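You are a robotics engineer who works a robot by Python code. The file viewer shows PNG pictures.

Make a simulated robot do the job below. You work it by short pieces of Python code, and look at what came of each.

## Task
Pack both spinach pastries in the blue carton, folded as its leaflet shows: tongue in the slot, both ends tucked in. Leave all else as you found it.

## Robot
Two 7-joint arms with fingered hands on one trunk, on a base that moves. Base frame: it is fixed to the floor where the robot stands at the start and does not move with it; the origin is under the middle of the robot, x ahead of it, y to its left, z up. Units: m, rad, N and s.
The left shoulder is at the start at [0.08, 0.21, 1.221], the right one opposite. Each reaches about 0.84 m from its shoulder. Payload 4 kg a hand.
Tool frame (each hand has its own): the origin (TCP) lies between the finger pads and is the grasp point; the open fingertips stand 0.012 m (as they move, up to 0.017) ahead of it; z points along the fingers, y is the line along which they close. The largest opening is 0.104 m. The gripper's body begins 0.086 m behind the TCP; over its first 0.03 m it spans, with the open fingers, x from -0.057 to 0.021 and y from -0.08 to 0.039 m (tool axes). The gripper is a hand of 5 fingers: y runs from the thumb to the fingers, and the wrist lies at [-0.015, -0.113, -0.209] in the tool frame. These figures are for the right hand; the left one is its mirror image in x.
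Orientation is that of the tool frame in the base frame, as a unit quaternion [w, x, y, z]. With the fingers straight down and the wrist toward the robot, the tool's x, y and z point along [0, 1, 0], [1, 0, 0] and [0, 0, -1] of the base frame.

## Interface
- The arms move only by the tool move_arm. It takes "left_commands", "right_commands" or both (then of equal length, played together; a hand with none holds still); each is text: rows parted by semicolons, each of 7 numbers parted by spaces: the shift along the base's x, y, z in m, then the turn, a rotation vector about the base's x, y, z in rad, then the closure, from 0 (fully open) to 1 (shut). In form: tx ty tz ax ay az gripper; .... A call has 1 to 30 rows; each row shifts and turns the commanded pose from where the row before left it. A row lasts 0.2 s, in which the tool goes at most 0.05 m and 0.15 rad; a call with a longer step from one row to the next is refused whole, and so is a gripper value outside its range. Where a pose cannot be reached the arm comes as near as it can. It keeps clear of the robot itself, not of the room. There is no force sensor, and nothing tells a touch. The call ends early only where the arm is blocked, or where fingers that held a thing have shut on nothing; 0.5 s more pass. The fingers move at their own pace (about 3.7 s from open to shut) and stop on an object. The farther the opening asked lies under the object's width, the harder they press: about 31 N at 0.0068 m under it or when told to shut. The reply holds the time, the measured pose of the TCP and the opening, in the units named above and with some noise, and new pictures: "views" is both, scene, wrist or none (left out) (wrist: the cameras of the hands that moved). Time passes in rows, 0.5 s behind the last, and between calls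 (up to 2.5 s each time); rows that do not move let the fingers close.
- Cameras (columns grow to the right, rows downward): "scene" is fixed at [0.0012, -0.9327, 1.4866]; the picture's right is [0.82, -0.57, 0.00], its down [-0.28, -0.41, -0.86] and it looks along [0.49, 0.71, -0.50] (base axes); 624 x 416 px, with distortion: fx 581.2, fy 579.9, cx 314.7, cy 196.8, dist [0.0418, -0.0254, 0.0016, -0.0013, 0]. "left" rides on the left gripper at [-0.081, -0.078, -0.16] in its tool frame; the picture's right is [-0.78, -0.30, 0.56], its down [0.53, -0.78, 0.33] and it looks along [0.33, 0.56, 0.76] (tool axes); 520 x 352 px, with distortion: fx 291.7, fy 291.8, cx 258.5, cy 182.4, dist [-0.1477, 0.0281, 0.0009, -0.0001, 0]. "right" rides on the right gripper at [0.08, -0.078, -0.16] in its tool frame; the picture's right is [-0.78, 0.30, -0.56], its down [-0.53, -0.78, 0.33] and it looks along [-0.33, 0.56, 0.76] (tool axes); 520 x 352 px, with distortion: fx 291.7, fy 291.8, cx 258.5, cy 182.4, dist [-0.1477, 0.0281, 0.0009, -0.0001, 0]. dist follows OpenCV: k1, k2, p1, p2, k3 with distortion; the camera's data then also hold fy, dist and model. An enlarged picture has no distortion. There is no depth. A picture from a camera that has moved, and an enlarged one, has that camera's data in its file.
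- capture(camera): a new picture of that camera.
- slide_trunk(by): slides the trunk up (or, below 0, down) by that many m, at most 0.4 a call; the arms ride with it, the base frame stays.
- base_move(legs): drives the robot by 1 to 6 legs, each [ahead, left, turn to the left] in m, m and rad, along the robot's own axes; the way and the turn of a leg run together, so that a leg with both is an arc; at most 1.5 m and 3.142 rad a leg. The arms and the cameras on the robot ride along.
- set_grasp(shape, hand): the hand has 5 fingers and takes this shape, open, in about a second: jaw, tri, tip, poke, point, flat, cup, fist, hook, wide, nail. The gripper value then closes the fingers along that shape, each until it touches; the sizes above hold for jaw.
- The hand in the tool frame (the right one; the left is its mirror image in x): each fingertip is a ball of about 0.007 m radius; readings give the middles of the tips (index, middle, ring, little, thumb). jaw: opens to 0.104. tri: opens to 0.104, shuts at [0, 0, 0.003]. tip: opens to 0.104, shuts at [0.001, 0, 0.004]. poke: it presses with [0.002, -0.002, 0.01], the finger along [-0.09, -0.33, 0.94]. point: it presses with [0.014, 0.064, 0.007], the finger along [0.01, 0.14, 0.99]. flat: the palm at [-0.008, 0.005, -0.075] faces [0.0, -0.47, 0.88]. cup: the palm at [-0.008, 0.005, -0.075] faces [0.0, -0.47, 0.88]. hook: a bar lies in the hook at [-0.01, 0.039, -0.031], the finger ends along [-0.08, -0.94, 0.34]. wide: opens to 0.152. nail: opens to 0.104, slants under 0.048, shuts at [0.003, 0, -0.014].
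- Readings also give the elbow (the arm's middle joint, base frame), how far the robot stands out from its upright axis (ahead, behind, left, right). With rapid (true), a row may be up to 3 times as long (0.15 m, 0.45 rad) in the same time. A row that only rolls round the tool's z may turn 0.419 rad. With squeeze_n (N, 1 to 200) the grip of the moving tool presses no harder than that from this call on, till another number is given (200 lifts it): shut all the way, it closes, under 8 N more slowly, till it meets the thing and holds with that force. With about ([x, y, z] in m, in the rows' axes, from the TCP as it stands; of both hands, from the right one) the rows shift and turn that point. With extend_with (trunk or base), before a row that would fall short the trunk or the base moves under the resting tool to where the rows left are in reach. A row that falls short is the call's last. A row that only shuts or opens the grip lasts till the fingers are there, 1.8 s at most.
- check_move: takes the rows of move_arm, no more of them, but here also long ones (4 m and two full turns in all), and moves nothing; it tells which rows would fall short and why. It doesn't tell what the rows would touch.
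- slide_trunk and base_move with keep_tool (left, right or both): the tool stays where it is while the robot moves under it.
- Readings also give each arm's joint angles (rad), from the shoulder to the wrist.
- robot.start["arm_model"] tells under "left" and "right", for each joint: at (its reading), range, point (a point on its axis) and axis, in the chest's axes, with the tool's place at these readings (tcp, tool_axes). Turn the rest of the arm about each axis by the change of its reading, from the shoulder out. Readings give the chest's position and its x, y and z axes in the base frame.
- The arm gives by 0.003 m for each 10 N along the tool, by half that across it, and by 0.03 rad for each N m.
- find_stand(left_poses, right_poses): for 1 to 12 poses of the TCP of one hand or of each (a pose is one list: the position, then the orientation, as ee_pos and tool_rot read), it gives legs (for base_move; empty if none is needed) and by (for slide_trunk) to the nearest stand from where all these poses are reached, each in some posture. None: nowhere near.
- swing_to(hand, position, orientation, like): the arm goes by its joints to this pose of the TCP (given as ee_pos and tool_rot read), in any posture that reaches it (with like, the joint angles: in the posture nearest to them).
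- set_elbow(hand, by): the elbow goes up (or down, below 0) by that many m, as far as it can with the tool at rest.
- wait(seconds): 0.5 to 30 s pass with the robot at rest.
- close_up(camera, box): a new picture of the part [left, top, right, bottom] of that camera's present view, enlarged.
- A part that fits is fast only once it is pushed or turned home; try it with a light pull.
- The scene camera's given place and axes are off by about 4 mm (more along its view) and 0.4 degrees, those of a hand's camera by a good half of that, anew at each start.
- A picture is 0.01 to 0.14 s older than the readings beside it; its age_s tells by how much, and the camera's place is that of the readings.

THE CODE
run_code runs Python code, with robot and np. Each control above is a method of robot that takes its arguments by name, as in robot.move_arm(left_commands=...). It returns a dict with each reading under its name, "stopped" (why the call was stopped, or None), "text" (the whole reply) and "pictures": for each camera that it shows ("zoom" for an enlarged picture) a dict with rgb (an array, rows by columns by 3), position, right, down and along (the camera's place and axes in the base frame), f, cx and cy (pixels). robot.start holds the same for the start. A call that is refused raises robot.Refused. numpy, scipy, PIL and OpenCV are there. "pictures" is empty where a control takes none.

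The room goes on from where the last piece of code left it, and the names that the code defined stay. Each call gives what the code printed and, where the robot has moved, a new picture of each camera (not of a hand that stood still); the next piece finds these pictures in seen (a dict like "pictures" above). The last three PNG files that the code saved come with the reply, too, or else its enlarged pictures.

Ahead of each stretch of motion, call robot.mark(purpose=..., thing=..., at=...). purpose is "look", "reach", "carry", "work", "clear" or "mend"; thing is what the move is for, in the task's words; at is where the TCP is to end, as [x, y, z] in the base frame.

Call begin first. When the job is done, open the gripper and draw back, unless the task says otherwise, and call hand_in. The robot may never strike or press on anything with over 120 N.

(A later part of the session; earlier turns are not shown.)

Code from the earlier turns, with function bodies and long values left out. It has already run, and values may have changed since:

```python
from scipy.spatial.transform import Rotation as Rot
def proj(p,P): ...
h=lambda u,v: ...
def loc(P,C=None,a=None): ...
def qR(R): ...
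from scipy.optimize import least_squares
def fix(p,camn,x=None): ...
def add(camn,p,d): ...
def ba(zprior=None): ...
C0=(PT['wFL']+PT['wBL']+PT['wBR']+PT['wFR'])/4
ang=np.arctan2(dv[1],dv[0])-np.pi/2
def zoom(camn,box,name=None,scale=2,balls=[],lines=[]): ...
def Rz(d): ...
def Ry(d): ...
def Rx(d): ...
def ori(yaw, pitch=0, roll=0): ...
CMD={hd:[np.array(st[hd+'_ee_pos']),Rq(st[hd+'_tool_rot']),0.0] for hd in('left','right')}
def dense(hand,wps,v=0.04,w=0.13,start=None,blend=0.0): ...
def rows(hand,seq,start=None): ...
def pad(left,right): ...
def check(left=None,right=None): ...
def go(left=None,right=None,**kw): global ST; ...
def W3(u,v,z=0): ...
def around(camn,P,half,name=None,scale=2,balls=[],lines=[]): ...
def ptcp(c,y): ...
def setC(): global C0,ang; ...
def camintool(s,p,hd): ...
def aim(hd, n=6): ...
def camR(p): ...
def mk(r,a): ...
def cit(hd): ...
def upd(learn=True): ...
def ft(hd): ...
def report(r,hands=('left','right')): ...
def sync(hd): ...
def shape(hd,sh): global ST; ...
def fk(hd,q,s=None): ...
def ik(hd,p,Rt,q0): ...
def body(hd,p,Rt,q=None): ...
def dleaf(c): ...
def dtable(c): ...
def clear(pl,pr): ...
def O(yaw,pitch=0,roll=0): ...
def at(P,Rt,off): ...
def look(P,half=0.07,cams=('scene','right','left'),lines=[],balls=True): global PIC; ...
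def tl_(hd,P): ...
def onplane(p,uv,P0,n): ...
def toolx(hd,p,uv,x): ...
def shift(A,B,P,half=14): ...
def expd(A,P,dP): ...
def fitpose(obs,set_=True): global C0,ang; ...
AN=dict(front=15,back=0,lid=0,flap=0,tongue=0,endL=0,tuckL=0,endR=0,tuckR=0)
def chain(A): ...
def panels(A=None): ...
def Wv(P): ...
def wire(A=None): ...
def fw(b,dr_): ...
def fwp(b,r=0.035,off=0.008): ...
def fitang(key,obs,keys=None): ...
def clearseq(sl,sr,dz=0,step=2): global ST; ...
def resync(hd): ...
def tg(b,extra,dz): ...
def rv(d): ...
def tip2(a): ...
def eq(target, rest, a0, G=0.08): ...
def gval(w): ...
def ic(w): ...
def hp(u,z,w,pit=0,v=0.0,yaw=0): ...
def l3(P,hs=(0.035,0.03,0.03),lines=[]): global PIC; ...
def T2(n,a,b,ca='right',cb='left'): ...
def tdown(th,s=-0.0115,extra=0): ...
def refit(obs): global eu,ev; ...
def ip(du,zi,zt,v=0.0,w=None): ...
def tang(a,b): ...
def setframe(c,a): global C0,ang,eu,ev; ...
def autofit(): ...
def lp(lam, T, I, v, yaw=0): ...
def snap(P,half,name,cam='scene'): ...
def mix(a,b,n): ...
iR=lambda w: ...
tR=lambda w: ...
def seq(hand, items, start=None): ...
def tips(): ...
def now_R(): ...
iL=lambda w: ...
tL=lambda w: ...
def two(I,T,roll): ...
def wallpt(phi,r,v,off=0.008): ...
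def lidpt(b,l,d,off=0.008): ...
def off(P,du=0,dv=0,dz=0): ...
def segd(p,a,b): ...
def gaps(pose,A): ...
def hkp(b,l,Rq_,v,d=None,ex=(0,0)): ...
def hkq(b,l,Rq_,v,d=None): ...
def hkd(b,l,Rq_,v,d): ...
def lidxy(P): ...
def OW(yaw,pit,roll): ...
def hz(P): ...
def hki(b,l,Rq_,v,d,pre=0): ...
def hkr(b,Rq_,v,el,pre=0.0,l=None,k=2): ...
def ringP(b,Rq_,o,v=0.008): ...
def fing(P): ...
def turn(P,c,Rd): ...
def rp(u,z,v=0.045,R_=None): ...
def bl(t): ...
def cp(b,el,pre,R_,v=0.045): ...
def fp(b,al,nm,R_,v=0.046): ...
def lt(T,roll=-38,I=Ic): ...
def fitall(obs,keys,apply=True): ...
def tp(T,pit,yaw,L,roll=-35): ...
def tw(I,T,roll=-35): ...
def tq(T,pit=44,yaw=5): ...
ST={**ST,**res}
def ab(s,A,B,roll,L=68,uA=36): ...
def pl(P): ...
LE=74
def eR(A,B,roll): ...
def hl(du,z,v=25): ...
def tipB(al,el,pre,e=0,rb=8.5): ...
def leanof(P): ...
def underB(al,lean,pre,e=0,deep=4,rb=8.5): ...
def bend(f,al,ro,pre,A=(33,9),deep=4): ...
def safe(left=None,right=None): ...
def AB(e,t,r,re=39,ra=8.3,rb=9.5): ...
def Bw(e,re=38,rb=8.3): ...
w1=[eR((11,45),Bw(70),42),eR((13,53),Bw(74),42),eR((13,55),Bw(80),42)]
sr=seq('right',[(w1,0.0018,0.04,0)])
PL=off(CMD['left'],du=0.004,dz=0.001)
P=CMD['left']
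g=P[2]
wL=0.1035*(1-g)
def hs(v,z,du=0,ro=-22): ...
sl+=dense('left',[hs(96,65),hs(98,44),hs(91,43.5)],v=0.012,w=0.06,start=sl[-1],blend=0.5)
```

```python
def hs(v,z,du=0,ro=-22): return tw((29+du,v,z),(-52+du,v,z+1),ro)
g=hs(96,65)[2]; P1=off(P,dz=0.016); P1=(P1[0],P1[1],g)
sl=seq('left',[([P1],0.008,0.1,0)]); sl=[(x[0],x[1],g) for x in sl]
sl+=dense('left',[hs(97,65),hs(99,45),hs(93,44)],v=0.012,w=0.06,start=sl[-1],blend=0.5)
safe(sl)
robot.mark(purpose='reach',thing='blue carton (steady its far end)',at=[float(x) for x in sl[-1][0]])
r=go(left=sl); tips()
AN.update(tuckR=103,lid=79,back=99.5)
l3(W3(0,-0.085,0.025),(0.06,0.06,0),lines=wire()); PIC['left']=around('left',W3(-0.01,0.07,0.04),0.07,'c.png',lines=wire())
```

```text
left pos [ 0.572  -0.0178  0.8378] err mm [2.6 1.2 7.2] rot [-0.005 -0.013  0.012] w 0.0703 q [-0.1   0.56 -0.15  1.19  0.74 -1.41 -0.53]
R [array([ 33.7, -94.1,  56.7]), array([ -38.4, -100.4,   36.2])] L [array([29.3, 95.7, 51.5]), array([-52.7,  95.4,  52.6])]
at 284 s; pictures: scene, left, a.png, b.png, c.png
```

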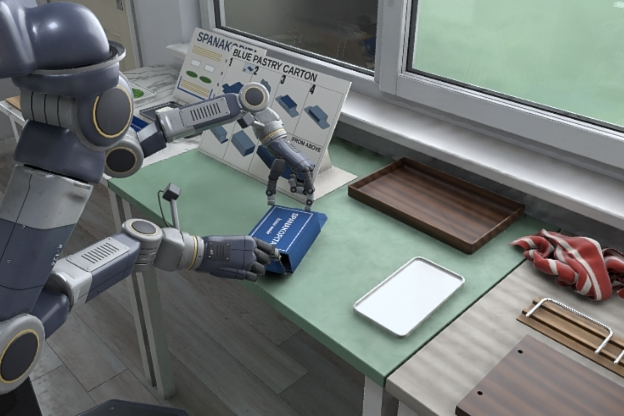

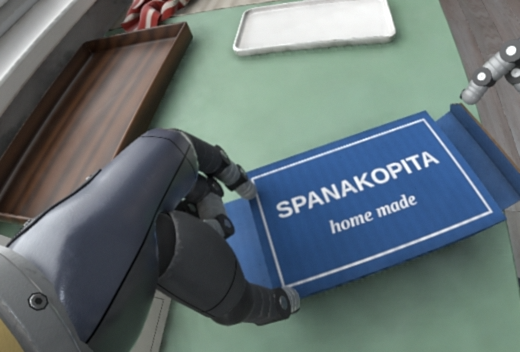

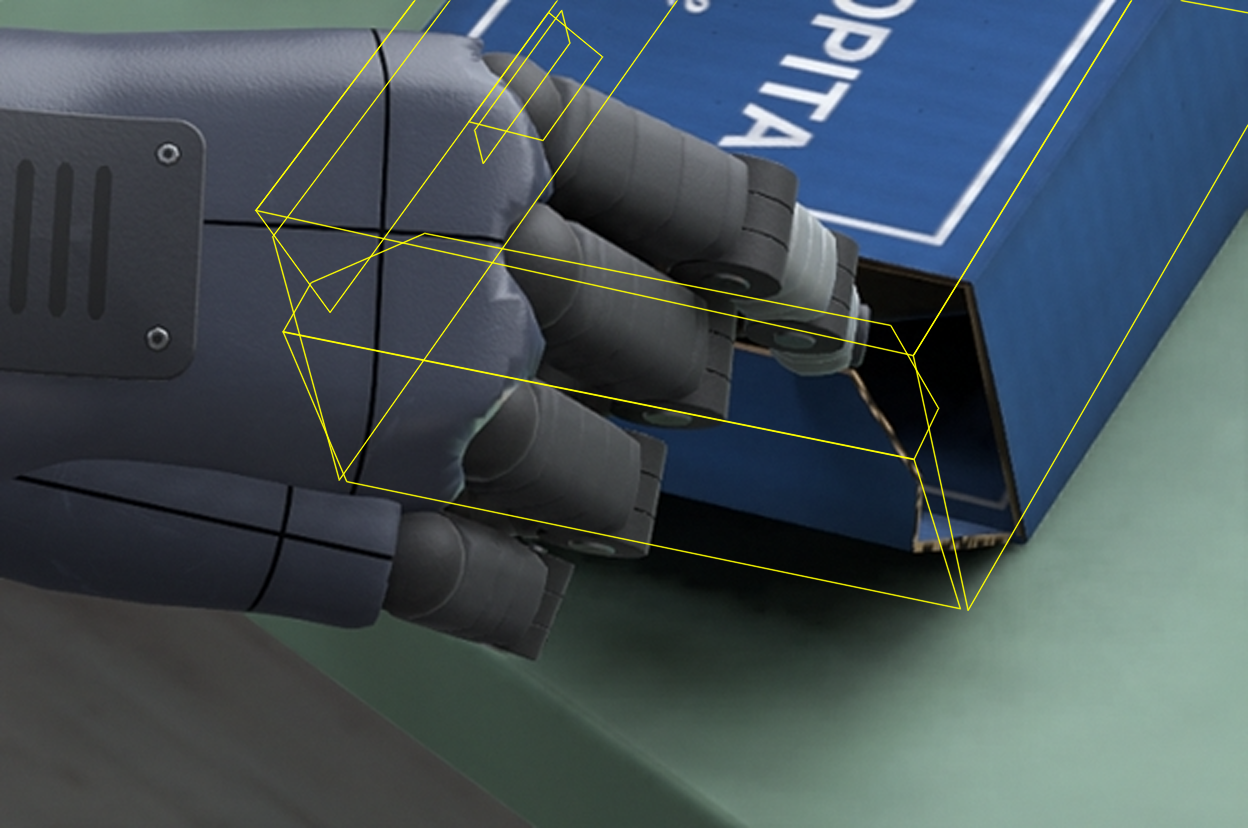

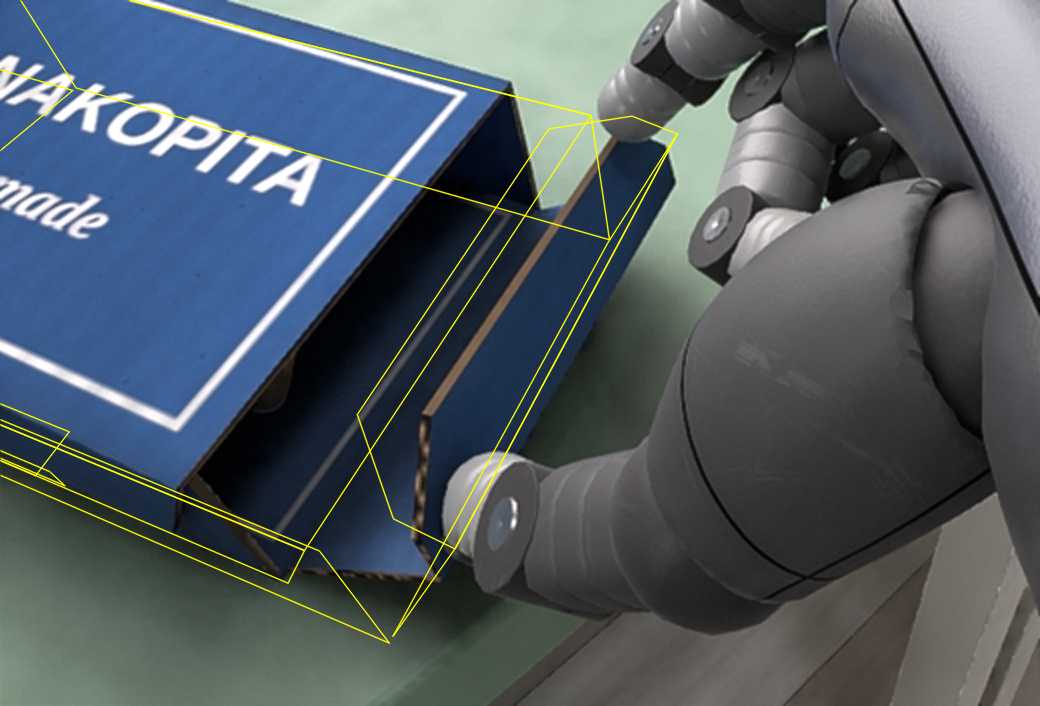

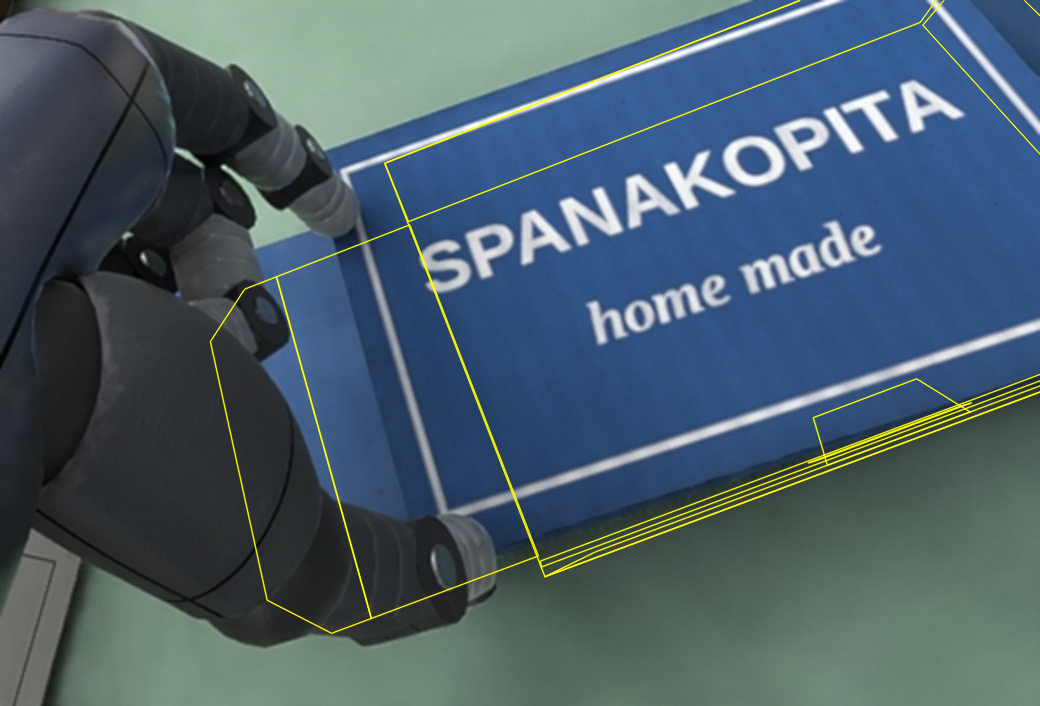

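```python
AN.update(endR=35,tuckR=65)
fitall([('scene',(1022,540),'back',3),('scene',(968,285),'back',2),('scene',(917,549),'tuckR',5),('scene',(918,484),'tuckR',4),
 ('right',(427,416),'tuckR',2),('right',(436,580),'tuckR',0),('right',(510,84),'back',2),('right',(180,490),'lid',2),('right',(280,573),'front',3),('right',(672,183),'tuckR',5),
 ('left',(329,149),'back',1)],['back','lid','endR','tuckR'])
print((panels()['tuckR'][[0,2]]*1000).round(1)); tips()
a=around('scene',W3(0,0.1,0.02),0.1,'a.png',lines=wire())
b=around('right',W3(0,0.02,0.03),0.12,'b.png',lines=wire())
```

```text
[[0.2, 0.8], [-0.3, 0.7], [-0.2, -0.7], [0.5, -0.8], [0.2, 0.3], [-0.1, 0.4], [1.8, 1.6], [-0.3, 0.1], [0.7, 1.1], [1.9, 0.1], [-5.0, 0.5]]
{'back': 100.5, 'lid': 79.2, 'endR': 35.8, 'tuckR': 68.8}
moved (u,v) mm [ 7.8 19.8] turn -3.72
[ 0.5217 -0.0796  0.7825] -56.3
[[ -48.5 -114.2   23.9]
 [ -36.3 -108.2   46.9]]
R [array([  33.2, -112. ,   56.7]), array([ -38.3, -122.9,   36.2])] L [array([16.5, 77.2, 51.5]), array([-65.3,  71.5,  52.6])]
at 284 s; pictures: a.png, b.png
```

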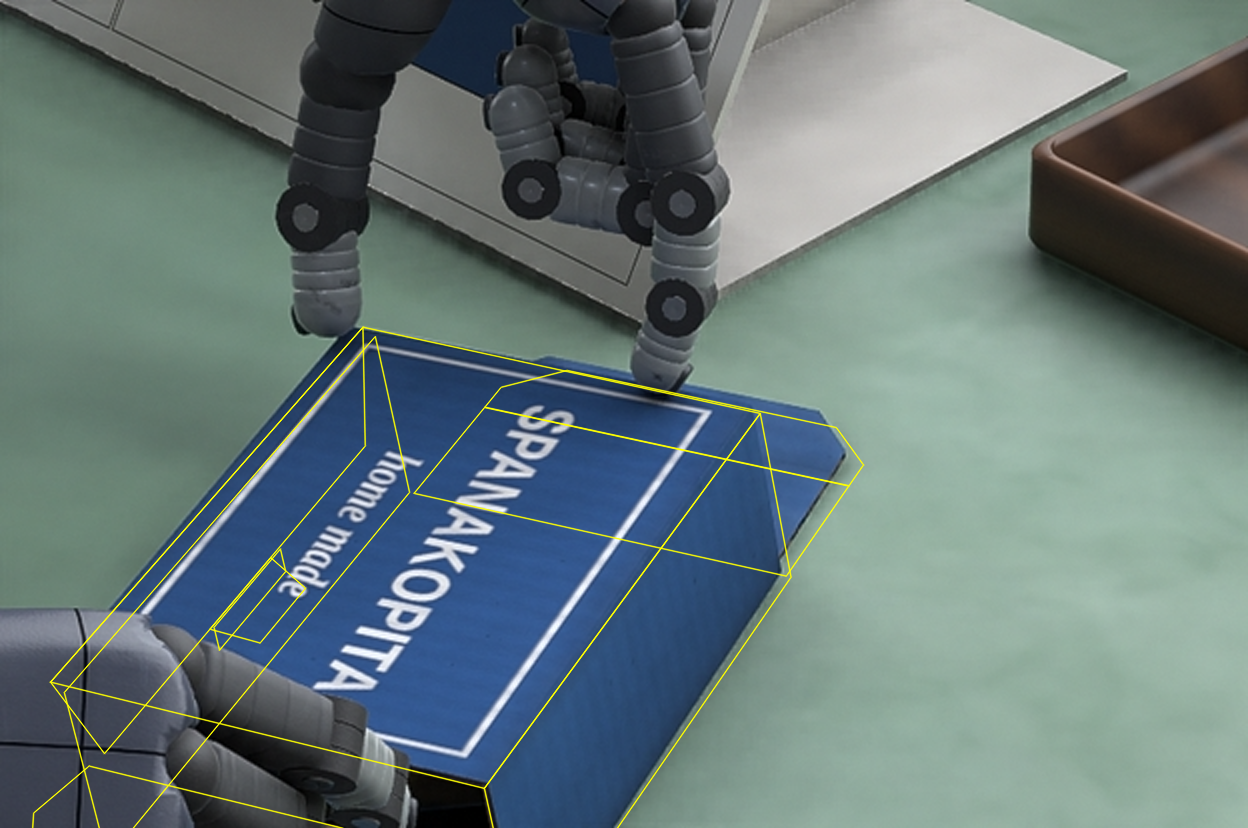

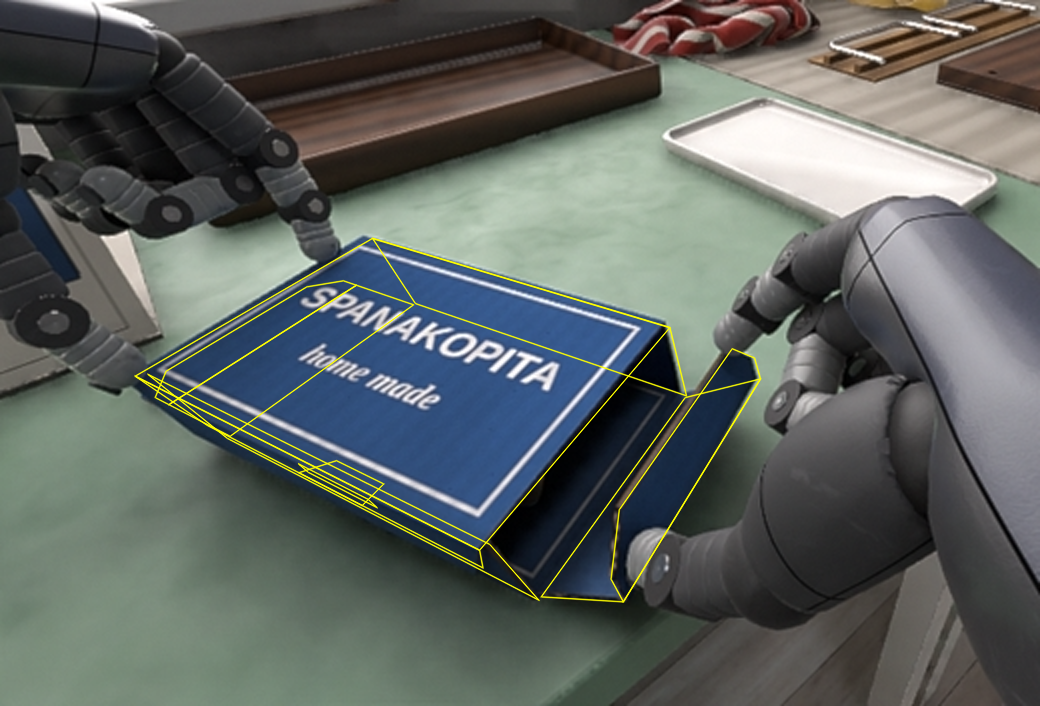

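```python
fitall([('scene',(1022,540),'back',3),('scene',(968,285),'back',2),('scene',(917,549),'tuckR',5),(a,(781,572),'back',0),(a,(845,453),'tuckL',4),(a,(821,411),'tuckL',3),(a,(353,328),'lid',1),
 ('right',(427,416),'tuckR',2),('right',(436,580),'tuckR',0),('right',(510,84),'back',2),('right',(180,490),'lid',2),('right',(280,573),'front',3)],['back','lid','endR','tuckR'])
tips()
P=CMD['left']; gL=P[2]; LL=13.4+103.5*(1-gL); print(LL)
def tl(T,pit=25,yaw=5,ro=-32): x=tp(T,pit,yaw,LL+4,ro); return x
g=tl((0,0,0))[2]; P1=off(P,dz=0.02); 
sl=[(x[0],x[1],g) for x in seq('left',[([P1],0.008,0.1,0)])]
sl+=dense('left',[tl((-76,0,66),12),tl((-82,-52,56)),tl((-77,-54,40))],v=0.018,w=0.08,start=sl[-1],blend=0.6)
def tr(T,pit=28,yaw=85,ro=25): return tp(T,pit,yaw,LE,ro)
PR=CMD['right']
sr=dense('right',[off(PR,dv=-0.012,dz=0.012),tr((15,-150,62),20,45,35),tr((66,-100,45),26,80,27),tr((68,-52,14)),tr((62,-50,11))],v=0.018,w=0.11,blend=0.6)
clearseq(sl,sr,step=2); check(sl,sr)
```

```text
[[0.8, -0.7], [1.0, -0.6], [0.8, -0.8], [-0.2, -0.9], [0.9, 0.7], [-0.2, 1.9], [-0.2, -0.1], [-0.1, 0.6], [0.4, 0.7], [-0.1, 0.7], [0.0, 0.2], [0.1, 1.3]]
{'back': 99.6, 'lid': 80.8, 'endR': 34.1, 'tuckR': 72.1}
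moved (u,v) mm [-2.   1.4] turn 1.17
[ 0.5218 -0.0771  0.7825] -55.13
R [array([  32.9, -114.1,   56.7]), array([ -38.8, -123.6,   36.2])] L [array([20.1, 75.3, 51.5]), array([-61.8,  71.4,  52.6])]
81.00617260431456
 0 | [-0.1  0.6 -0.2  1.2  0.7 -1.4 -0.5] e0.000 leaf 0.060 tab 0.101 | [-0.5 -0.7 -0.1  2.   1.8  0.8 -0.8] e0.000 leaf 0.361 tab 0.103 | btw 0.188 13 0
 2 | [-0.1  0.6 -0.2  1.2  0.7 -1.4 -0.5] e0.000 leaf 0.066 tab 0.114 | [-0.7 -0.8  0.1  2.1  1.9  0.6 -0.9] e0.000 leaf 0.365 tab 0.103 | btw 0.211 0 0
 4 | [-0.1  0.4 -0.1  1.3  0.8 -1.4 -0.5] e0.000 leaf 0.093 tab 0.115 | [-0.9 -0.9  0.4  2.1  2.1  0.4 -0.9] e0.000 leaf 0.364 tab 0.104 | btw 0.213 0 0
 6 | [-0.1  0.3 -0.1  1.4  1.  -1.4 -0.6] e0.000 leaf 0.121 tab 0.113 | [-1.1 -1.   0.6  2.   2.2  0.2 -0.9] e0.000 leaf 0.362 tab 0.108 | btw 0.204 8 8
 8 | [-0.1  0.1 -0.1  1.5  1.1 -1.2 -0.7] e0.000 leaf 0.154 tab 0.113 | [-1.2 -1.   0.8  1.9  2.2 -0.1 -1. ] e0.000 leaf 0.342 tab 0.107 | btw 0.172 8 8
10 | [-0.1  0.1 -0.1  1.5  1.2 -1.1 -0.8] e0.000 leaf 0.163 tab 0.095 | [-1.4 -0.9  1.   1.8  2.2 -0.3 -1. ] e0.000 leaf 0.321 tab 0.104 | btw 0.155 8 8
12 | [-0.1  0.1 -0.1  1.5  1.2 -1.1 -0.8] e0.000 leaf 0.163 tab 0.095 | [-1.5 -0.9  1.1  1.6  2.2 -0.5 -1.1] e0.000 leaf 0.297 tab 0.095 | btw 0.148 8 8
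14 | [-0.1  0.1 -0.1  1.5  1.2 -1.1 -0.8] e0.000 leaf 0.163 tab 0.095 | [-1.7 -0.8  1.2  1.5  2.2 -0.5 -1.2] e0.000 leaf 0.265 tab 0.075 | btw 0.137 8 8
15 | [-0.1  0.1 -0.1  1.5  1.2 -1.1 -0.8] e0.000 leaf 0.163 tab 0.095 | [-1.7 -0.8  1.2  1.4  2.2 -0.5 -1.2] e0.000 leaf 0.250 tab 0.066 | btw 0.129 8 8
16 rows: every row is in reach
left fingertips at the last pose, as now bent (base frame): [[0.483, -0.103, 0.857], [0.474, -0.038, 0.874], [0.486, -0.025, 0.871], [0.496, -0.015, 0.87], [0.435, -0.045, 0.824]]
right fingertips at the last pose, as now bent (base frame): [[0.573, -0.124, 0.828], [0.54, -0.177, 0.847], [0.546, -0.194, 0.845], [0.551, -0.206, 0.846], [0.515, -0.158, 0.793]]
at 284 s; pictures: scene
```

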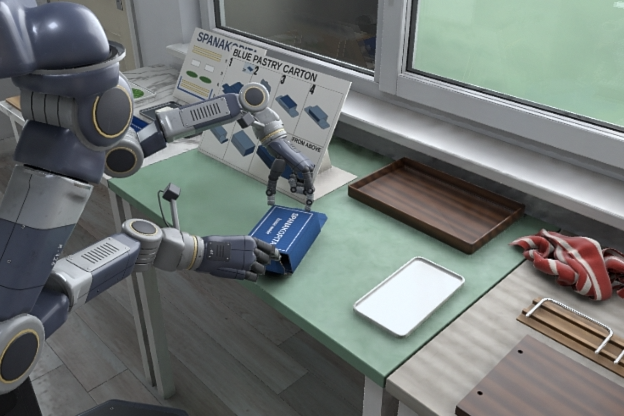

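```python
sr=dense('right',[off(PR,dv=-0.012,dz=0.012),tr((20,-152,64),20,45,35),tr((69,-108,48),26,80,27),tr((68,-52,14)),tr((62,-50,11))],v=0.018,w=0.11,blend=0.6)
safe(sl,sr)
robot.mark(purpose='mend',thing='blue carton (square the sleeve)',at=[float(x) for x in sr[-1][0]])
r=go(left=sl,right=sr); tips()
l3(W3(0,-0.06,0.025),(0.08,0.09,0.1),lines=wire())
```

```text
left pos [ 0.4615 -0.0714  0.844 ] err mm [2.6 0.6 0.5] rot [ 0.01   0.011 -0.001] w 0.0739 q [-0.16  0.08 -0.08  1.53  1.14 -1.17 -0.8 ]
right pos [ 0.5444 -0.1426  0.8139] err mm [ 0.4 -0.1 -0.1] rot [-0.     0.008 -0.003] w 0.0608 q [-1.72 -0.78  1.2   1.44  2.21 -0.53 -1.22]
R [array([68.4, 14.5, 46.2]), array([ 63.4, -51.9,  11.3])] L [array([  1.8, -44.7,  76.3]), array([-77.9, -51.6,  40.6])]
at 289 s; pictures: scene, right, left, a.png, b.png, c.png
```

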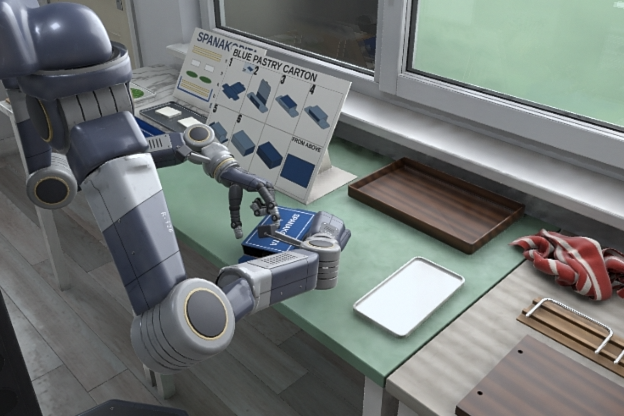

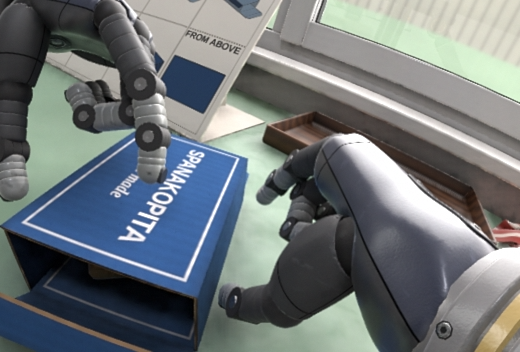

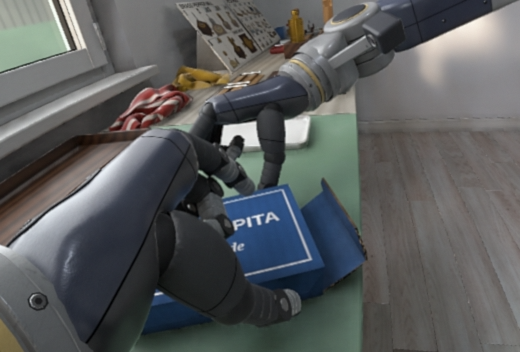

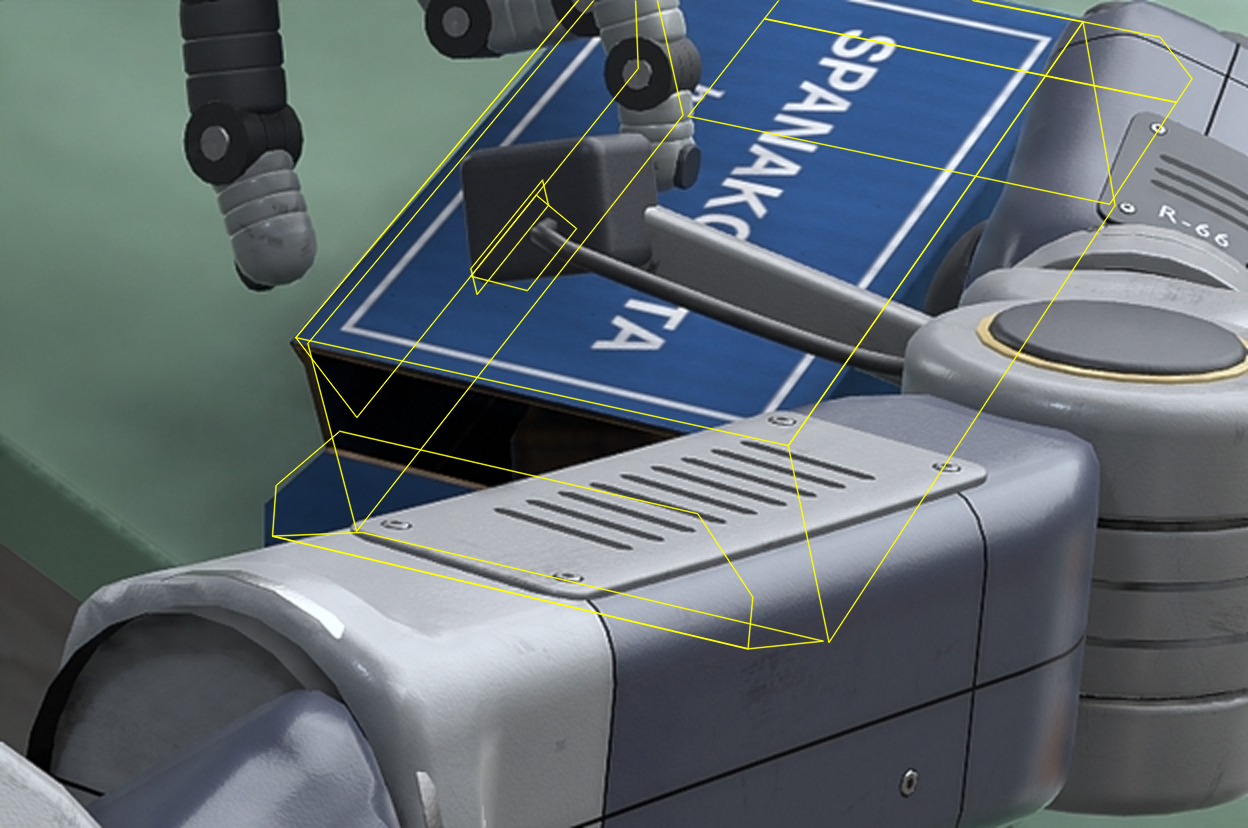

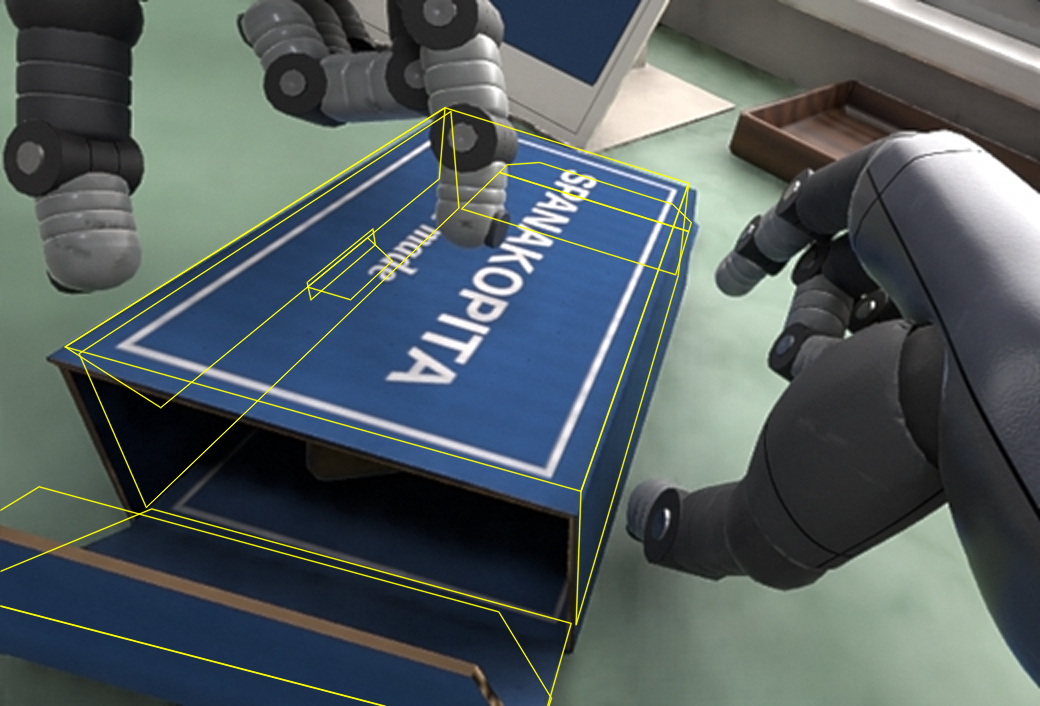

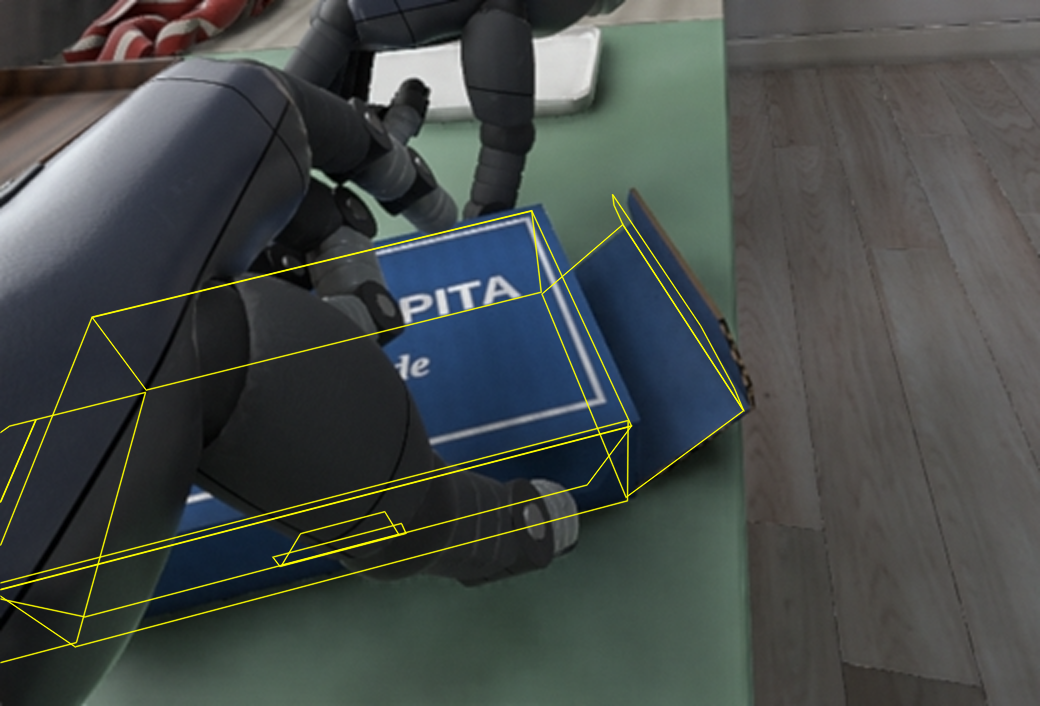

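```python
fitall([('right',(52,359),'lid',2),('right',(134,515),'front',3),('right',(574,517),'back',2),('right',(570,650),'back',3),('right',(473,669),'tuckR',3),('scene',(293,343),'lid',2),('scene',(327,450),'tuckR',2),('right',(694,191),'back',1)],['back','lid','endR','tuckR'])
sl=seq('left',[([tl((-70,-54,42.5))],0.003,0.05,0),([tl((-58,-54,42.5))],0.002,0.05,0)])
sr=seq('right',[([tr((57.5,-49,10.5))],0.002,0.05,0)]); safe(sl,sr)
robot.mark(purpose='work',thing='blue carton (square the sleeve)',at=[float(x) for x in sl[-1][0]])
r=go(left=sl,right=sr); tips()
l3(W3(0,-0.06,0.025),(0.08,0.09,0.1),lines=wire())
```

```text
[[-0.1, -0.5], [0.3, 1.0], [0.0, -0.7], [0.1, -0.3], [0.2, -0.5], [-0.6, 0.5], [-0.8, 0.4], [0.8, 0.0]]
{'back': 99.8, 'lid': 80.6, 'endR': 32.3, 'tuckR': 68.3}
moved (u,v) mm [ 2.4 -4.4] turn -1.36
[ 0.5195 -0.0816  0.7825] -56.49
left pos [ 0.4663 -0.0892  0.8459] err mm [-1.   1.7 -0.1] rot [0.014 0.01  0.005] w 0.073 q [-0.19  0.13 -0.11  1.49  1.14 -1.13 -0.78]
right pos [ 0.5394 -0.1448  0.8127] err mm [ 1.  -1.5 -0.8] rot [-0.003  0.01   0.007] w 0.0623 q [-1.68 -0.78  1.18  1.46  2.2  -0.52 -1.22]
R [array([65. , 15.3, 44.9]), array([ 61.3, -49.9,  10.3])] L [array([ 17.9, -46.8,  78.1]), array([-65. , -54.4,  42.5])]
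at 291 s; pictures: scene, right, left, a.png, b.png, c.png
```

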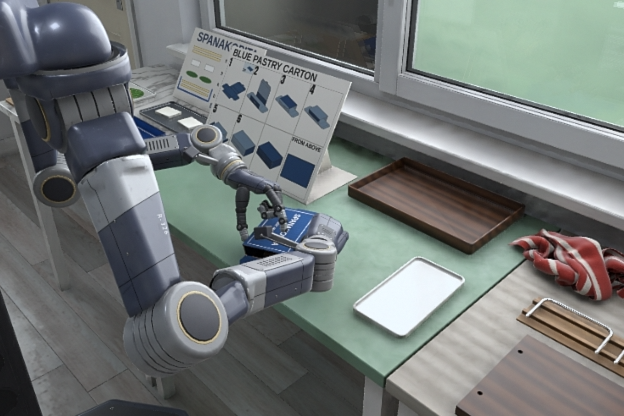

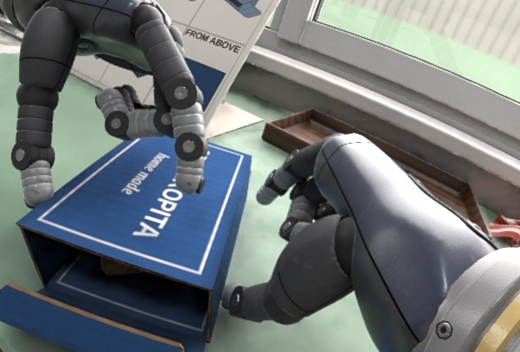

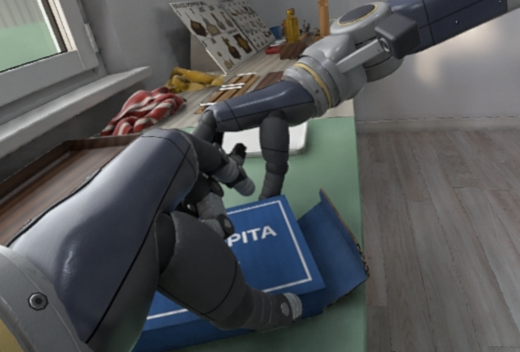

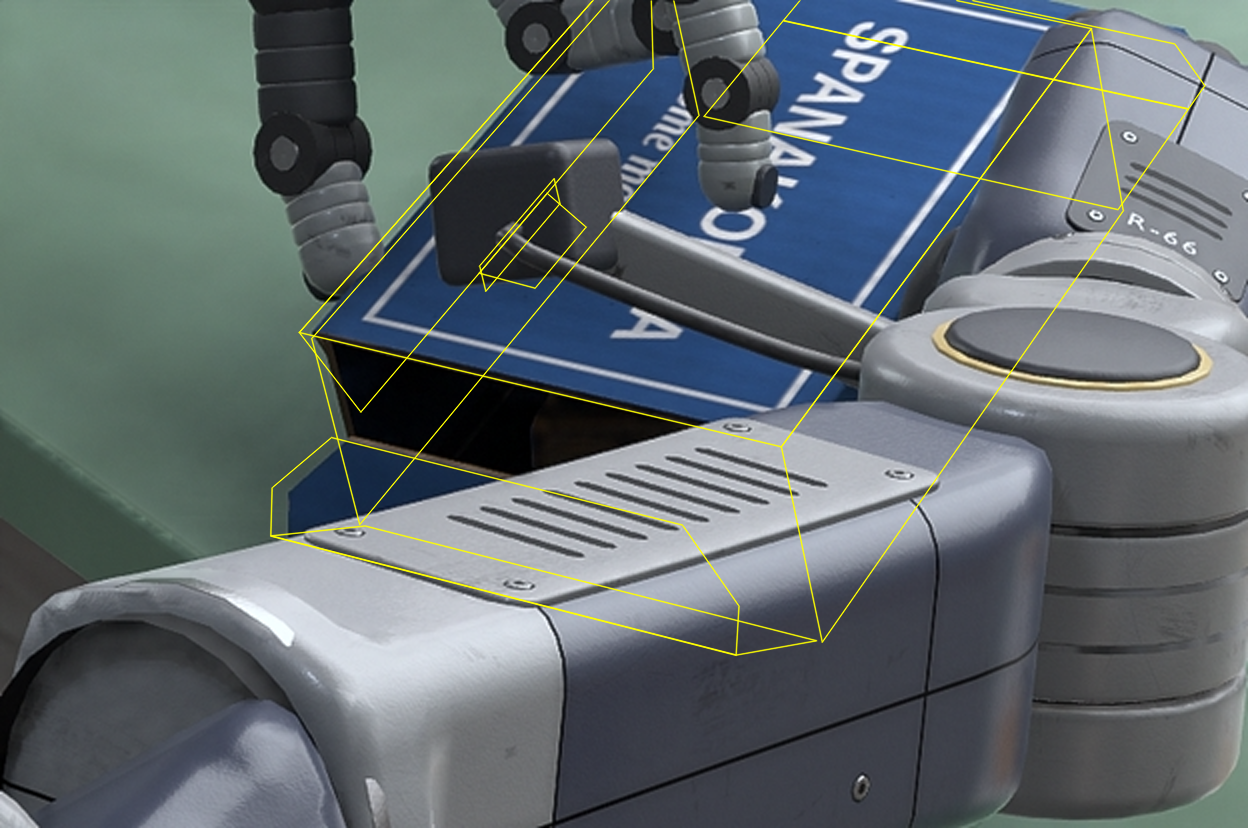

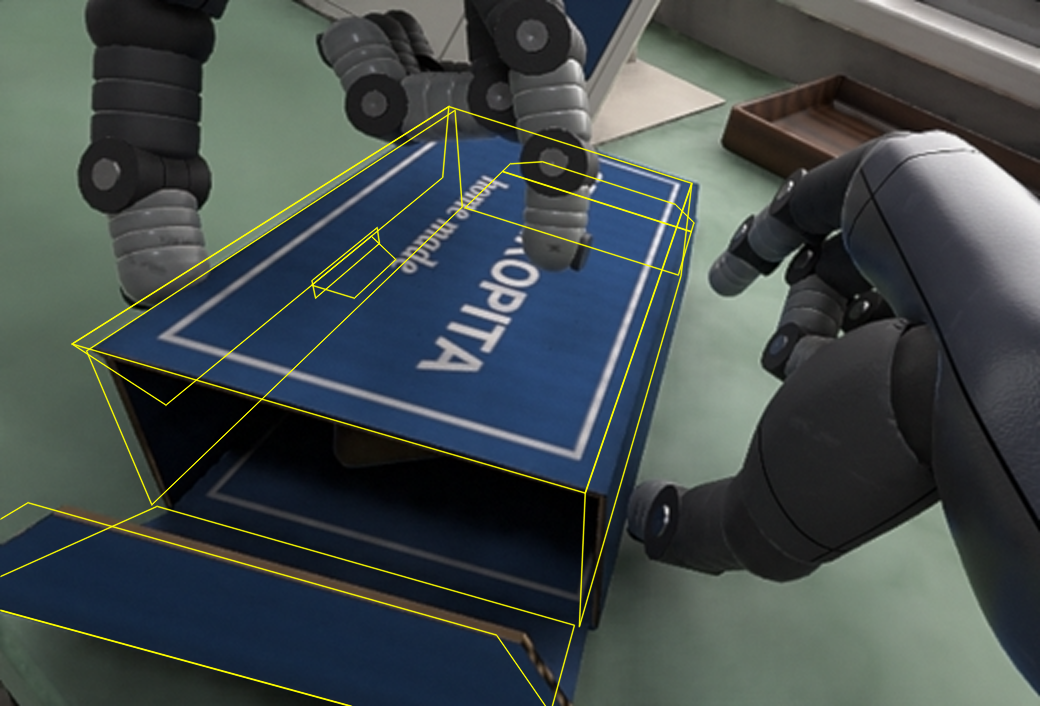

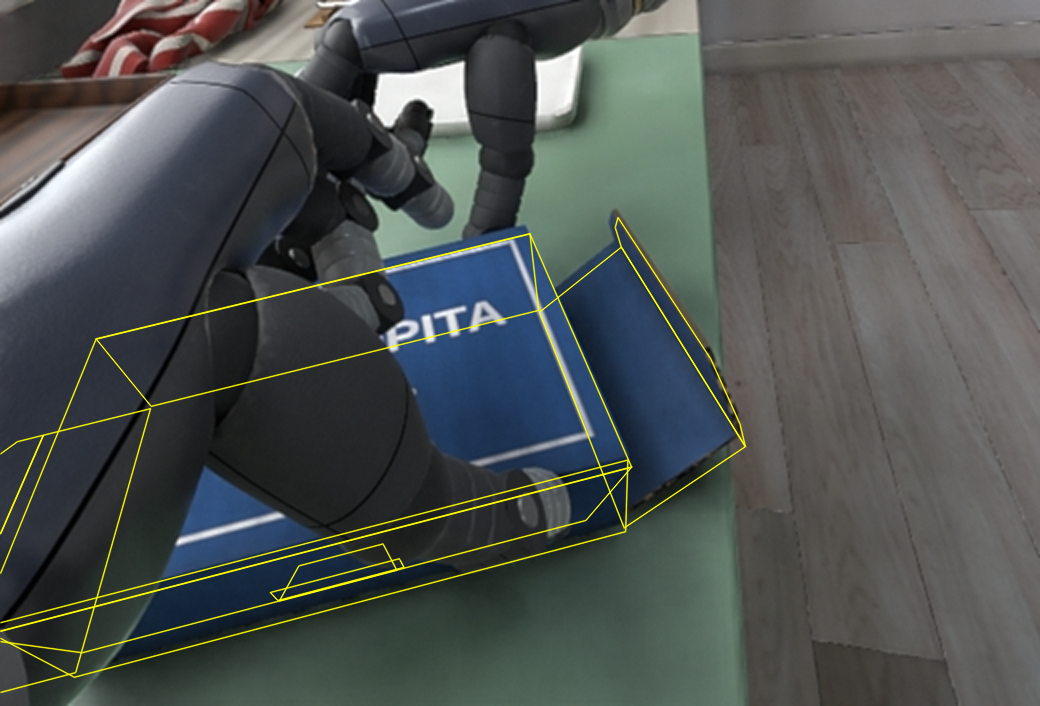

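```python
print(ST['left_fingertips'][4],ST['right_fingertips'][4])
sl=seq('left',[([tl((-51,-52,42))],0.0015,0.05,2)])
sr=seq('right',[([tr((54.5,-49,10.5))],0.0007,0.05,0)]); safe(sl,sr)
robot.mark(purpose='work',thing='blue carton (square the sleeve)',at=[float(x) for x in sl[-1][0]])
r=go(left=sl,right=sr); tips(); print(ST['left_fingertips'][4],ST['right_fingertips'][4])
l3(W3(0,-0.06,0.025),(0.08,0.09,0.1),lines=wire())
```

```text
[-0.0007, -0.0472, 0.0027] [-0.0015, -0.0374, 0.0028]
left pos [ 0.4722 -0.0931  0.8451] err mm [-0.6  2.5 -0.5] rot [ 0.021  0.019 -0.002] w 0.0731 q [-0.19  0.16 -0.11  1.46  1.13 -1.13 -0.77]
right pos [ 0.5413 -0.1457  0.8131] err mm [ 4.5 -4.9 -0.5] rot [-0.015  0.     0.008] w 0.0609 q [-1.69 -0.79  1.17  1.47  2.2  -0.5  -1.23]
R [array([66.6, 16.3, 45.3]), array([ 65., -50.,  11.])] L [array([ 24.6, -44.3,  76.8]), array([-56.4, -50.8,  42.9])]
[-0.0002, -0.0447, 0.0027] [-0.0027, -0.0381, 0.0012]
at 293 s; pictures: scene, left, a.png, b.png, c.png
```

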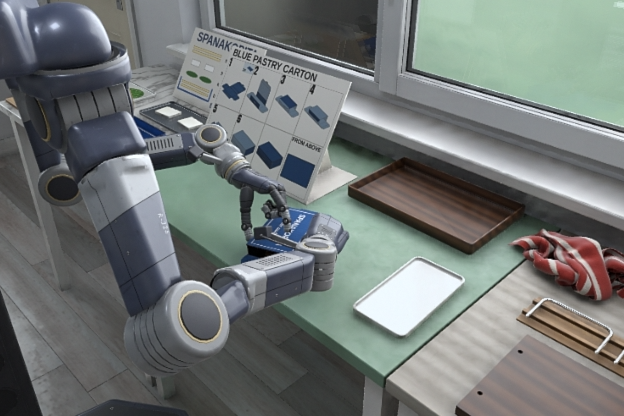

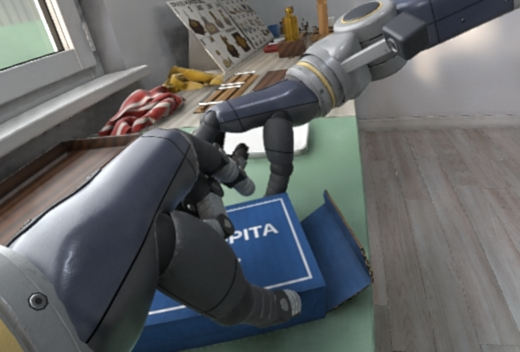

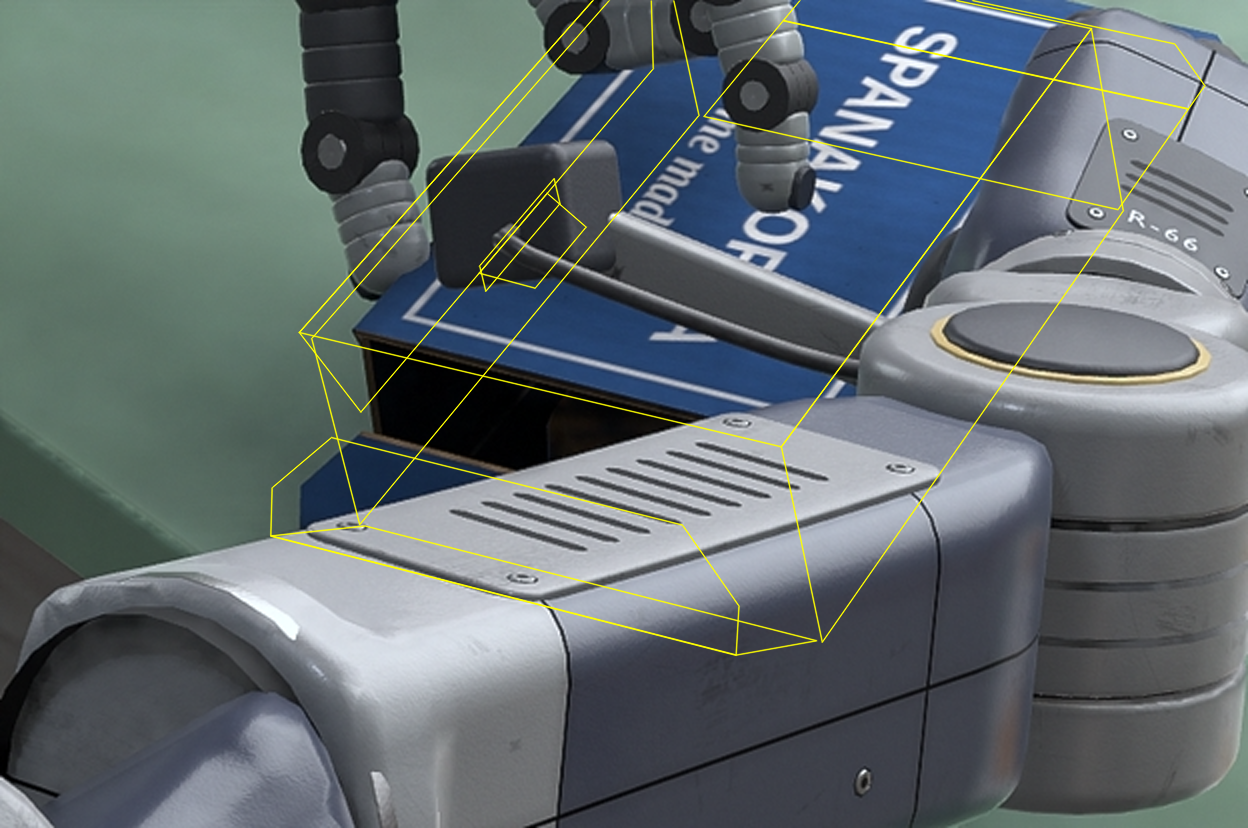

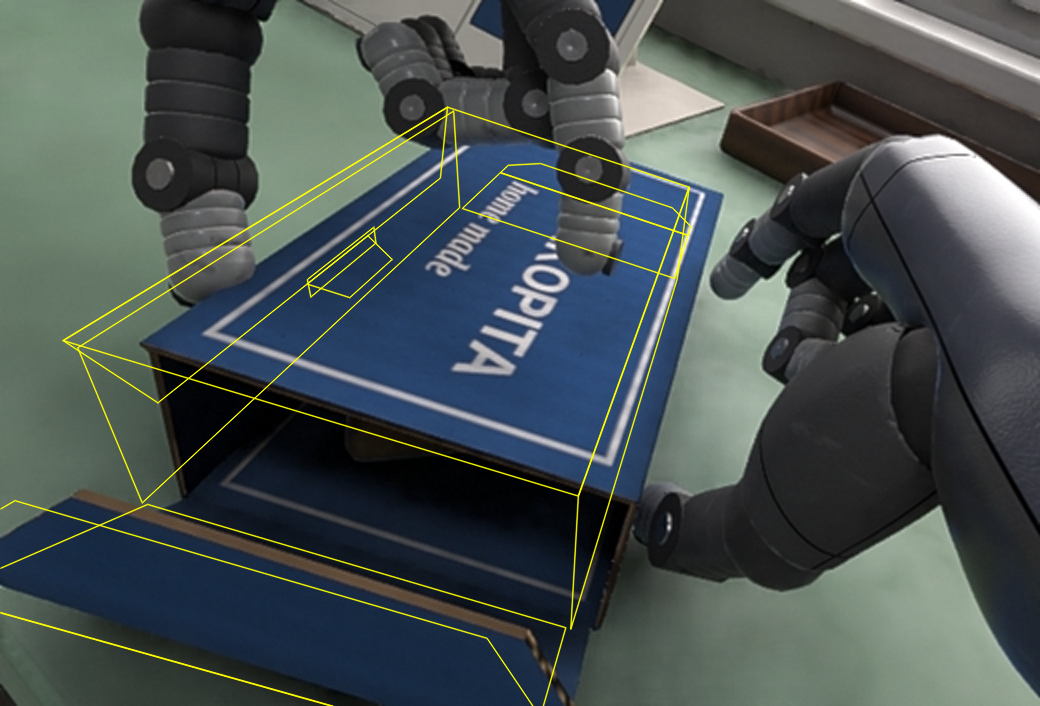

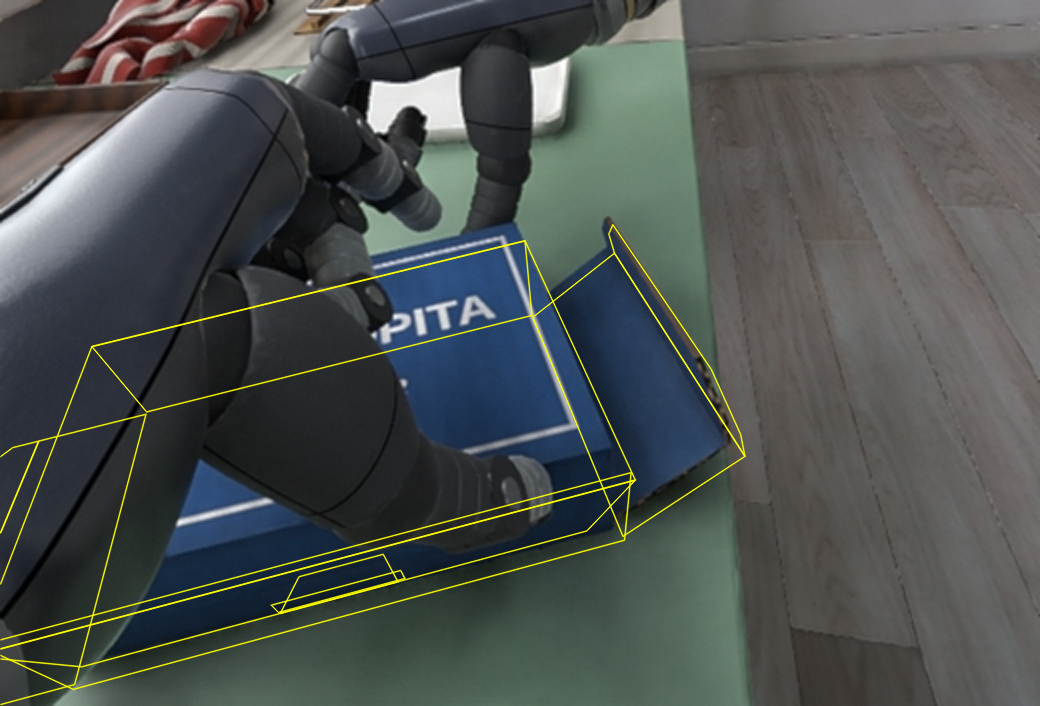

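```python
def fittilt(obs,keys):
    def res(x):
        Pn=panels(dict(zip(keys,x[4:]))); r=[]; Rz_=Rot.from_euler('z',ang+np.radians(x[2])); Rt=Rot.from_euler('y',x[3],degrees=True); pv=np.array([0.0497,0,-0.002])
        for p,uv,k,i in obs:
            p=PIC[p] if isinstance(p,str) else p
            P=C0+np.r_[x[:2]*1e-3,0]+Rz_.apply(pv+Rt.apply(Pn[k][i]-pv)); r+=list((proj(p,P)[0]-h(*uv))*((P-p['position'])@p['along'])/p['f']*1000)
        return np.array(r)
    s=least_squares(res,[0,0,0,0]+[AN[k] for k in keys]); print(s.fun.reshape(-1,2).round(1).tolist()); print('tilt',s.x[3].round(1),dict(zip(keys,s.x[4:].round(1))))
obs=[('right',(145,346),'lid',2),('right',(184,498),'front',3),('right',(636,503),'back',2),('right',(598,628),'back',3),('right',(527,634),'tuckR',3),('right',(77,494),'tuckR',2),('scene',(355,331),'lid',2),('scene',(362,434),'tuckR',2),('right',(721,196),'back',1)]
fittilt(obs,['back','lid','endR','tuckR']); fitall(obs,['back','lid','endR','tuckR']); tips()
```

```text
[[-1.0, -0.2], [-0.1, 0.0], [-0.2, -0.2], [0.1, -0.1], [-0.2, -0.1], [-0.4, -0.1], [1.0, 0.3], [0.7, 0.1], [0.5, -0.6]]
tilt -0.3 {'back': np.float64(93.0), 'lid': np.float64(87.3), 'endR': np.float64(32.4), 'tuckR': np.float64(68.1)}
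[[-1.1, -0.2], [-0.2, -0.2], [-0.1, -0.2], [0.0, -0.1], [-0.1, 0.1], [-0.3, -0.1], [1.0, 0.3], [0.8, 0.0], [0.5, -0.6]]
{'back': 93.1, 'lid': 87.4, 'endR': 32.1, 'tuckR': 68.4}
moved (u,v) mm [7.6 2.9] turn -1.0
[ 0.5261 -0.0863  0.7825] -57.49
R [array([58.8, 14.5, 45.3]), array([ 58.4, -51.9,  11. ])] L [array([ 17.9, -46.9,  76.8]), array([-63. , -54.8,  42.9])]
at 293 s; pictures: none, as the robot has not moved
```

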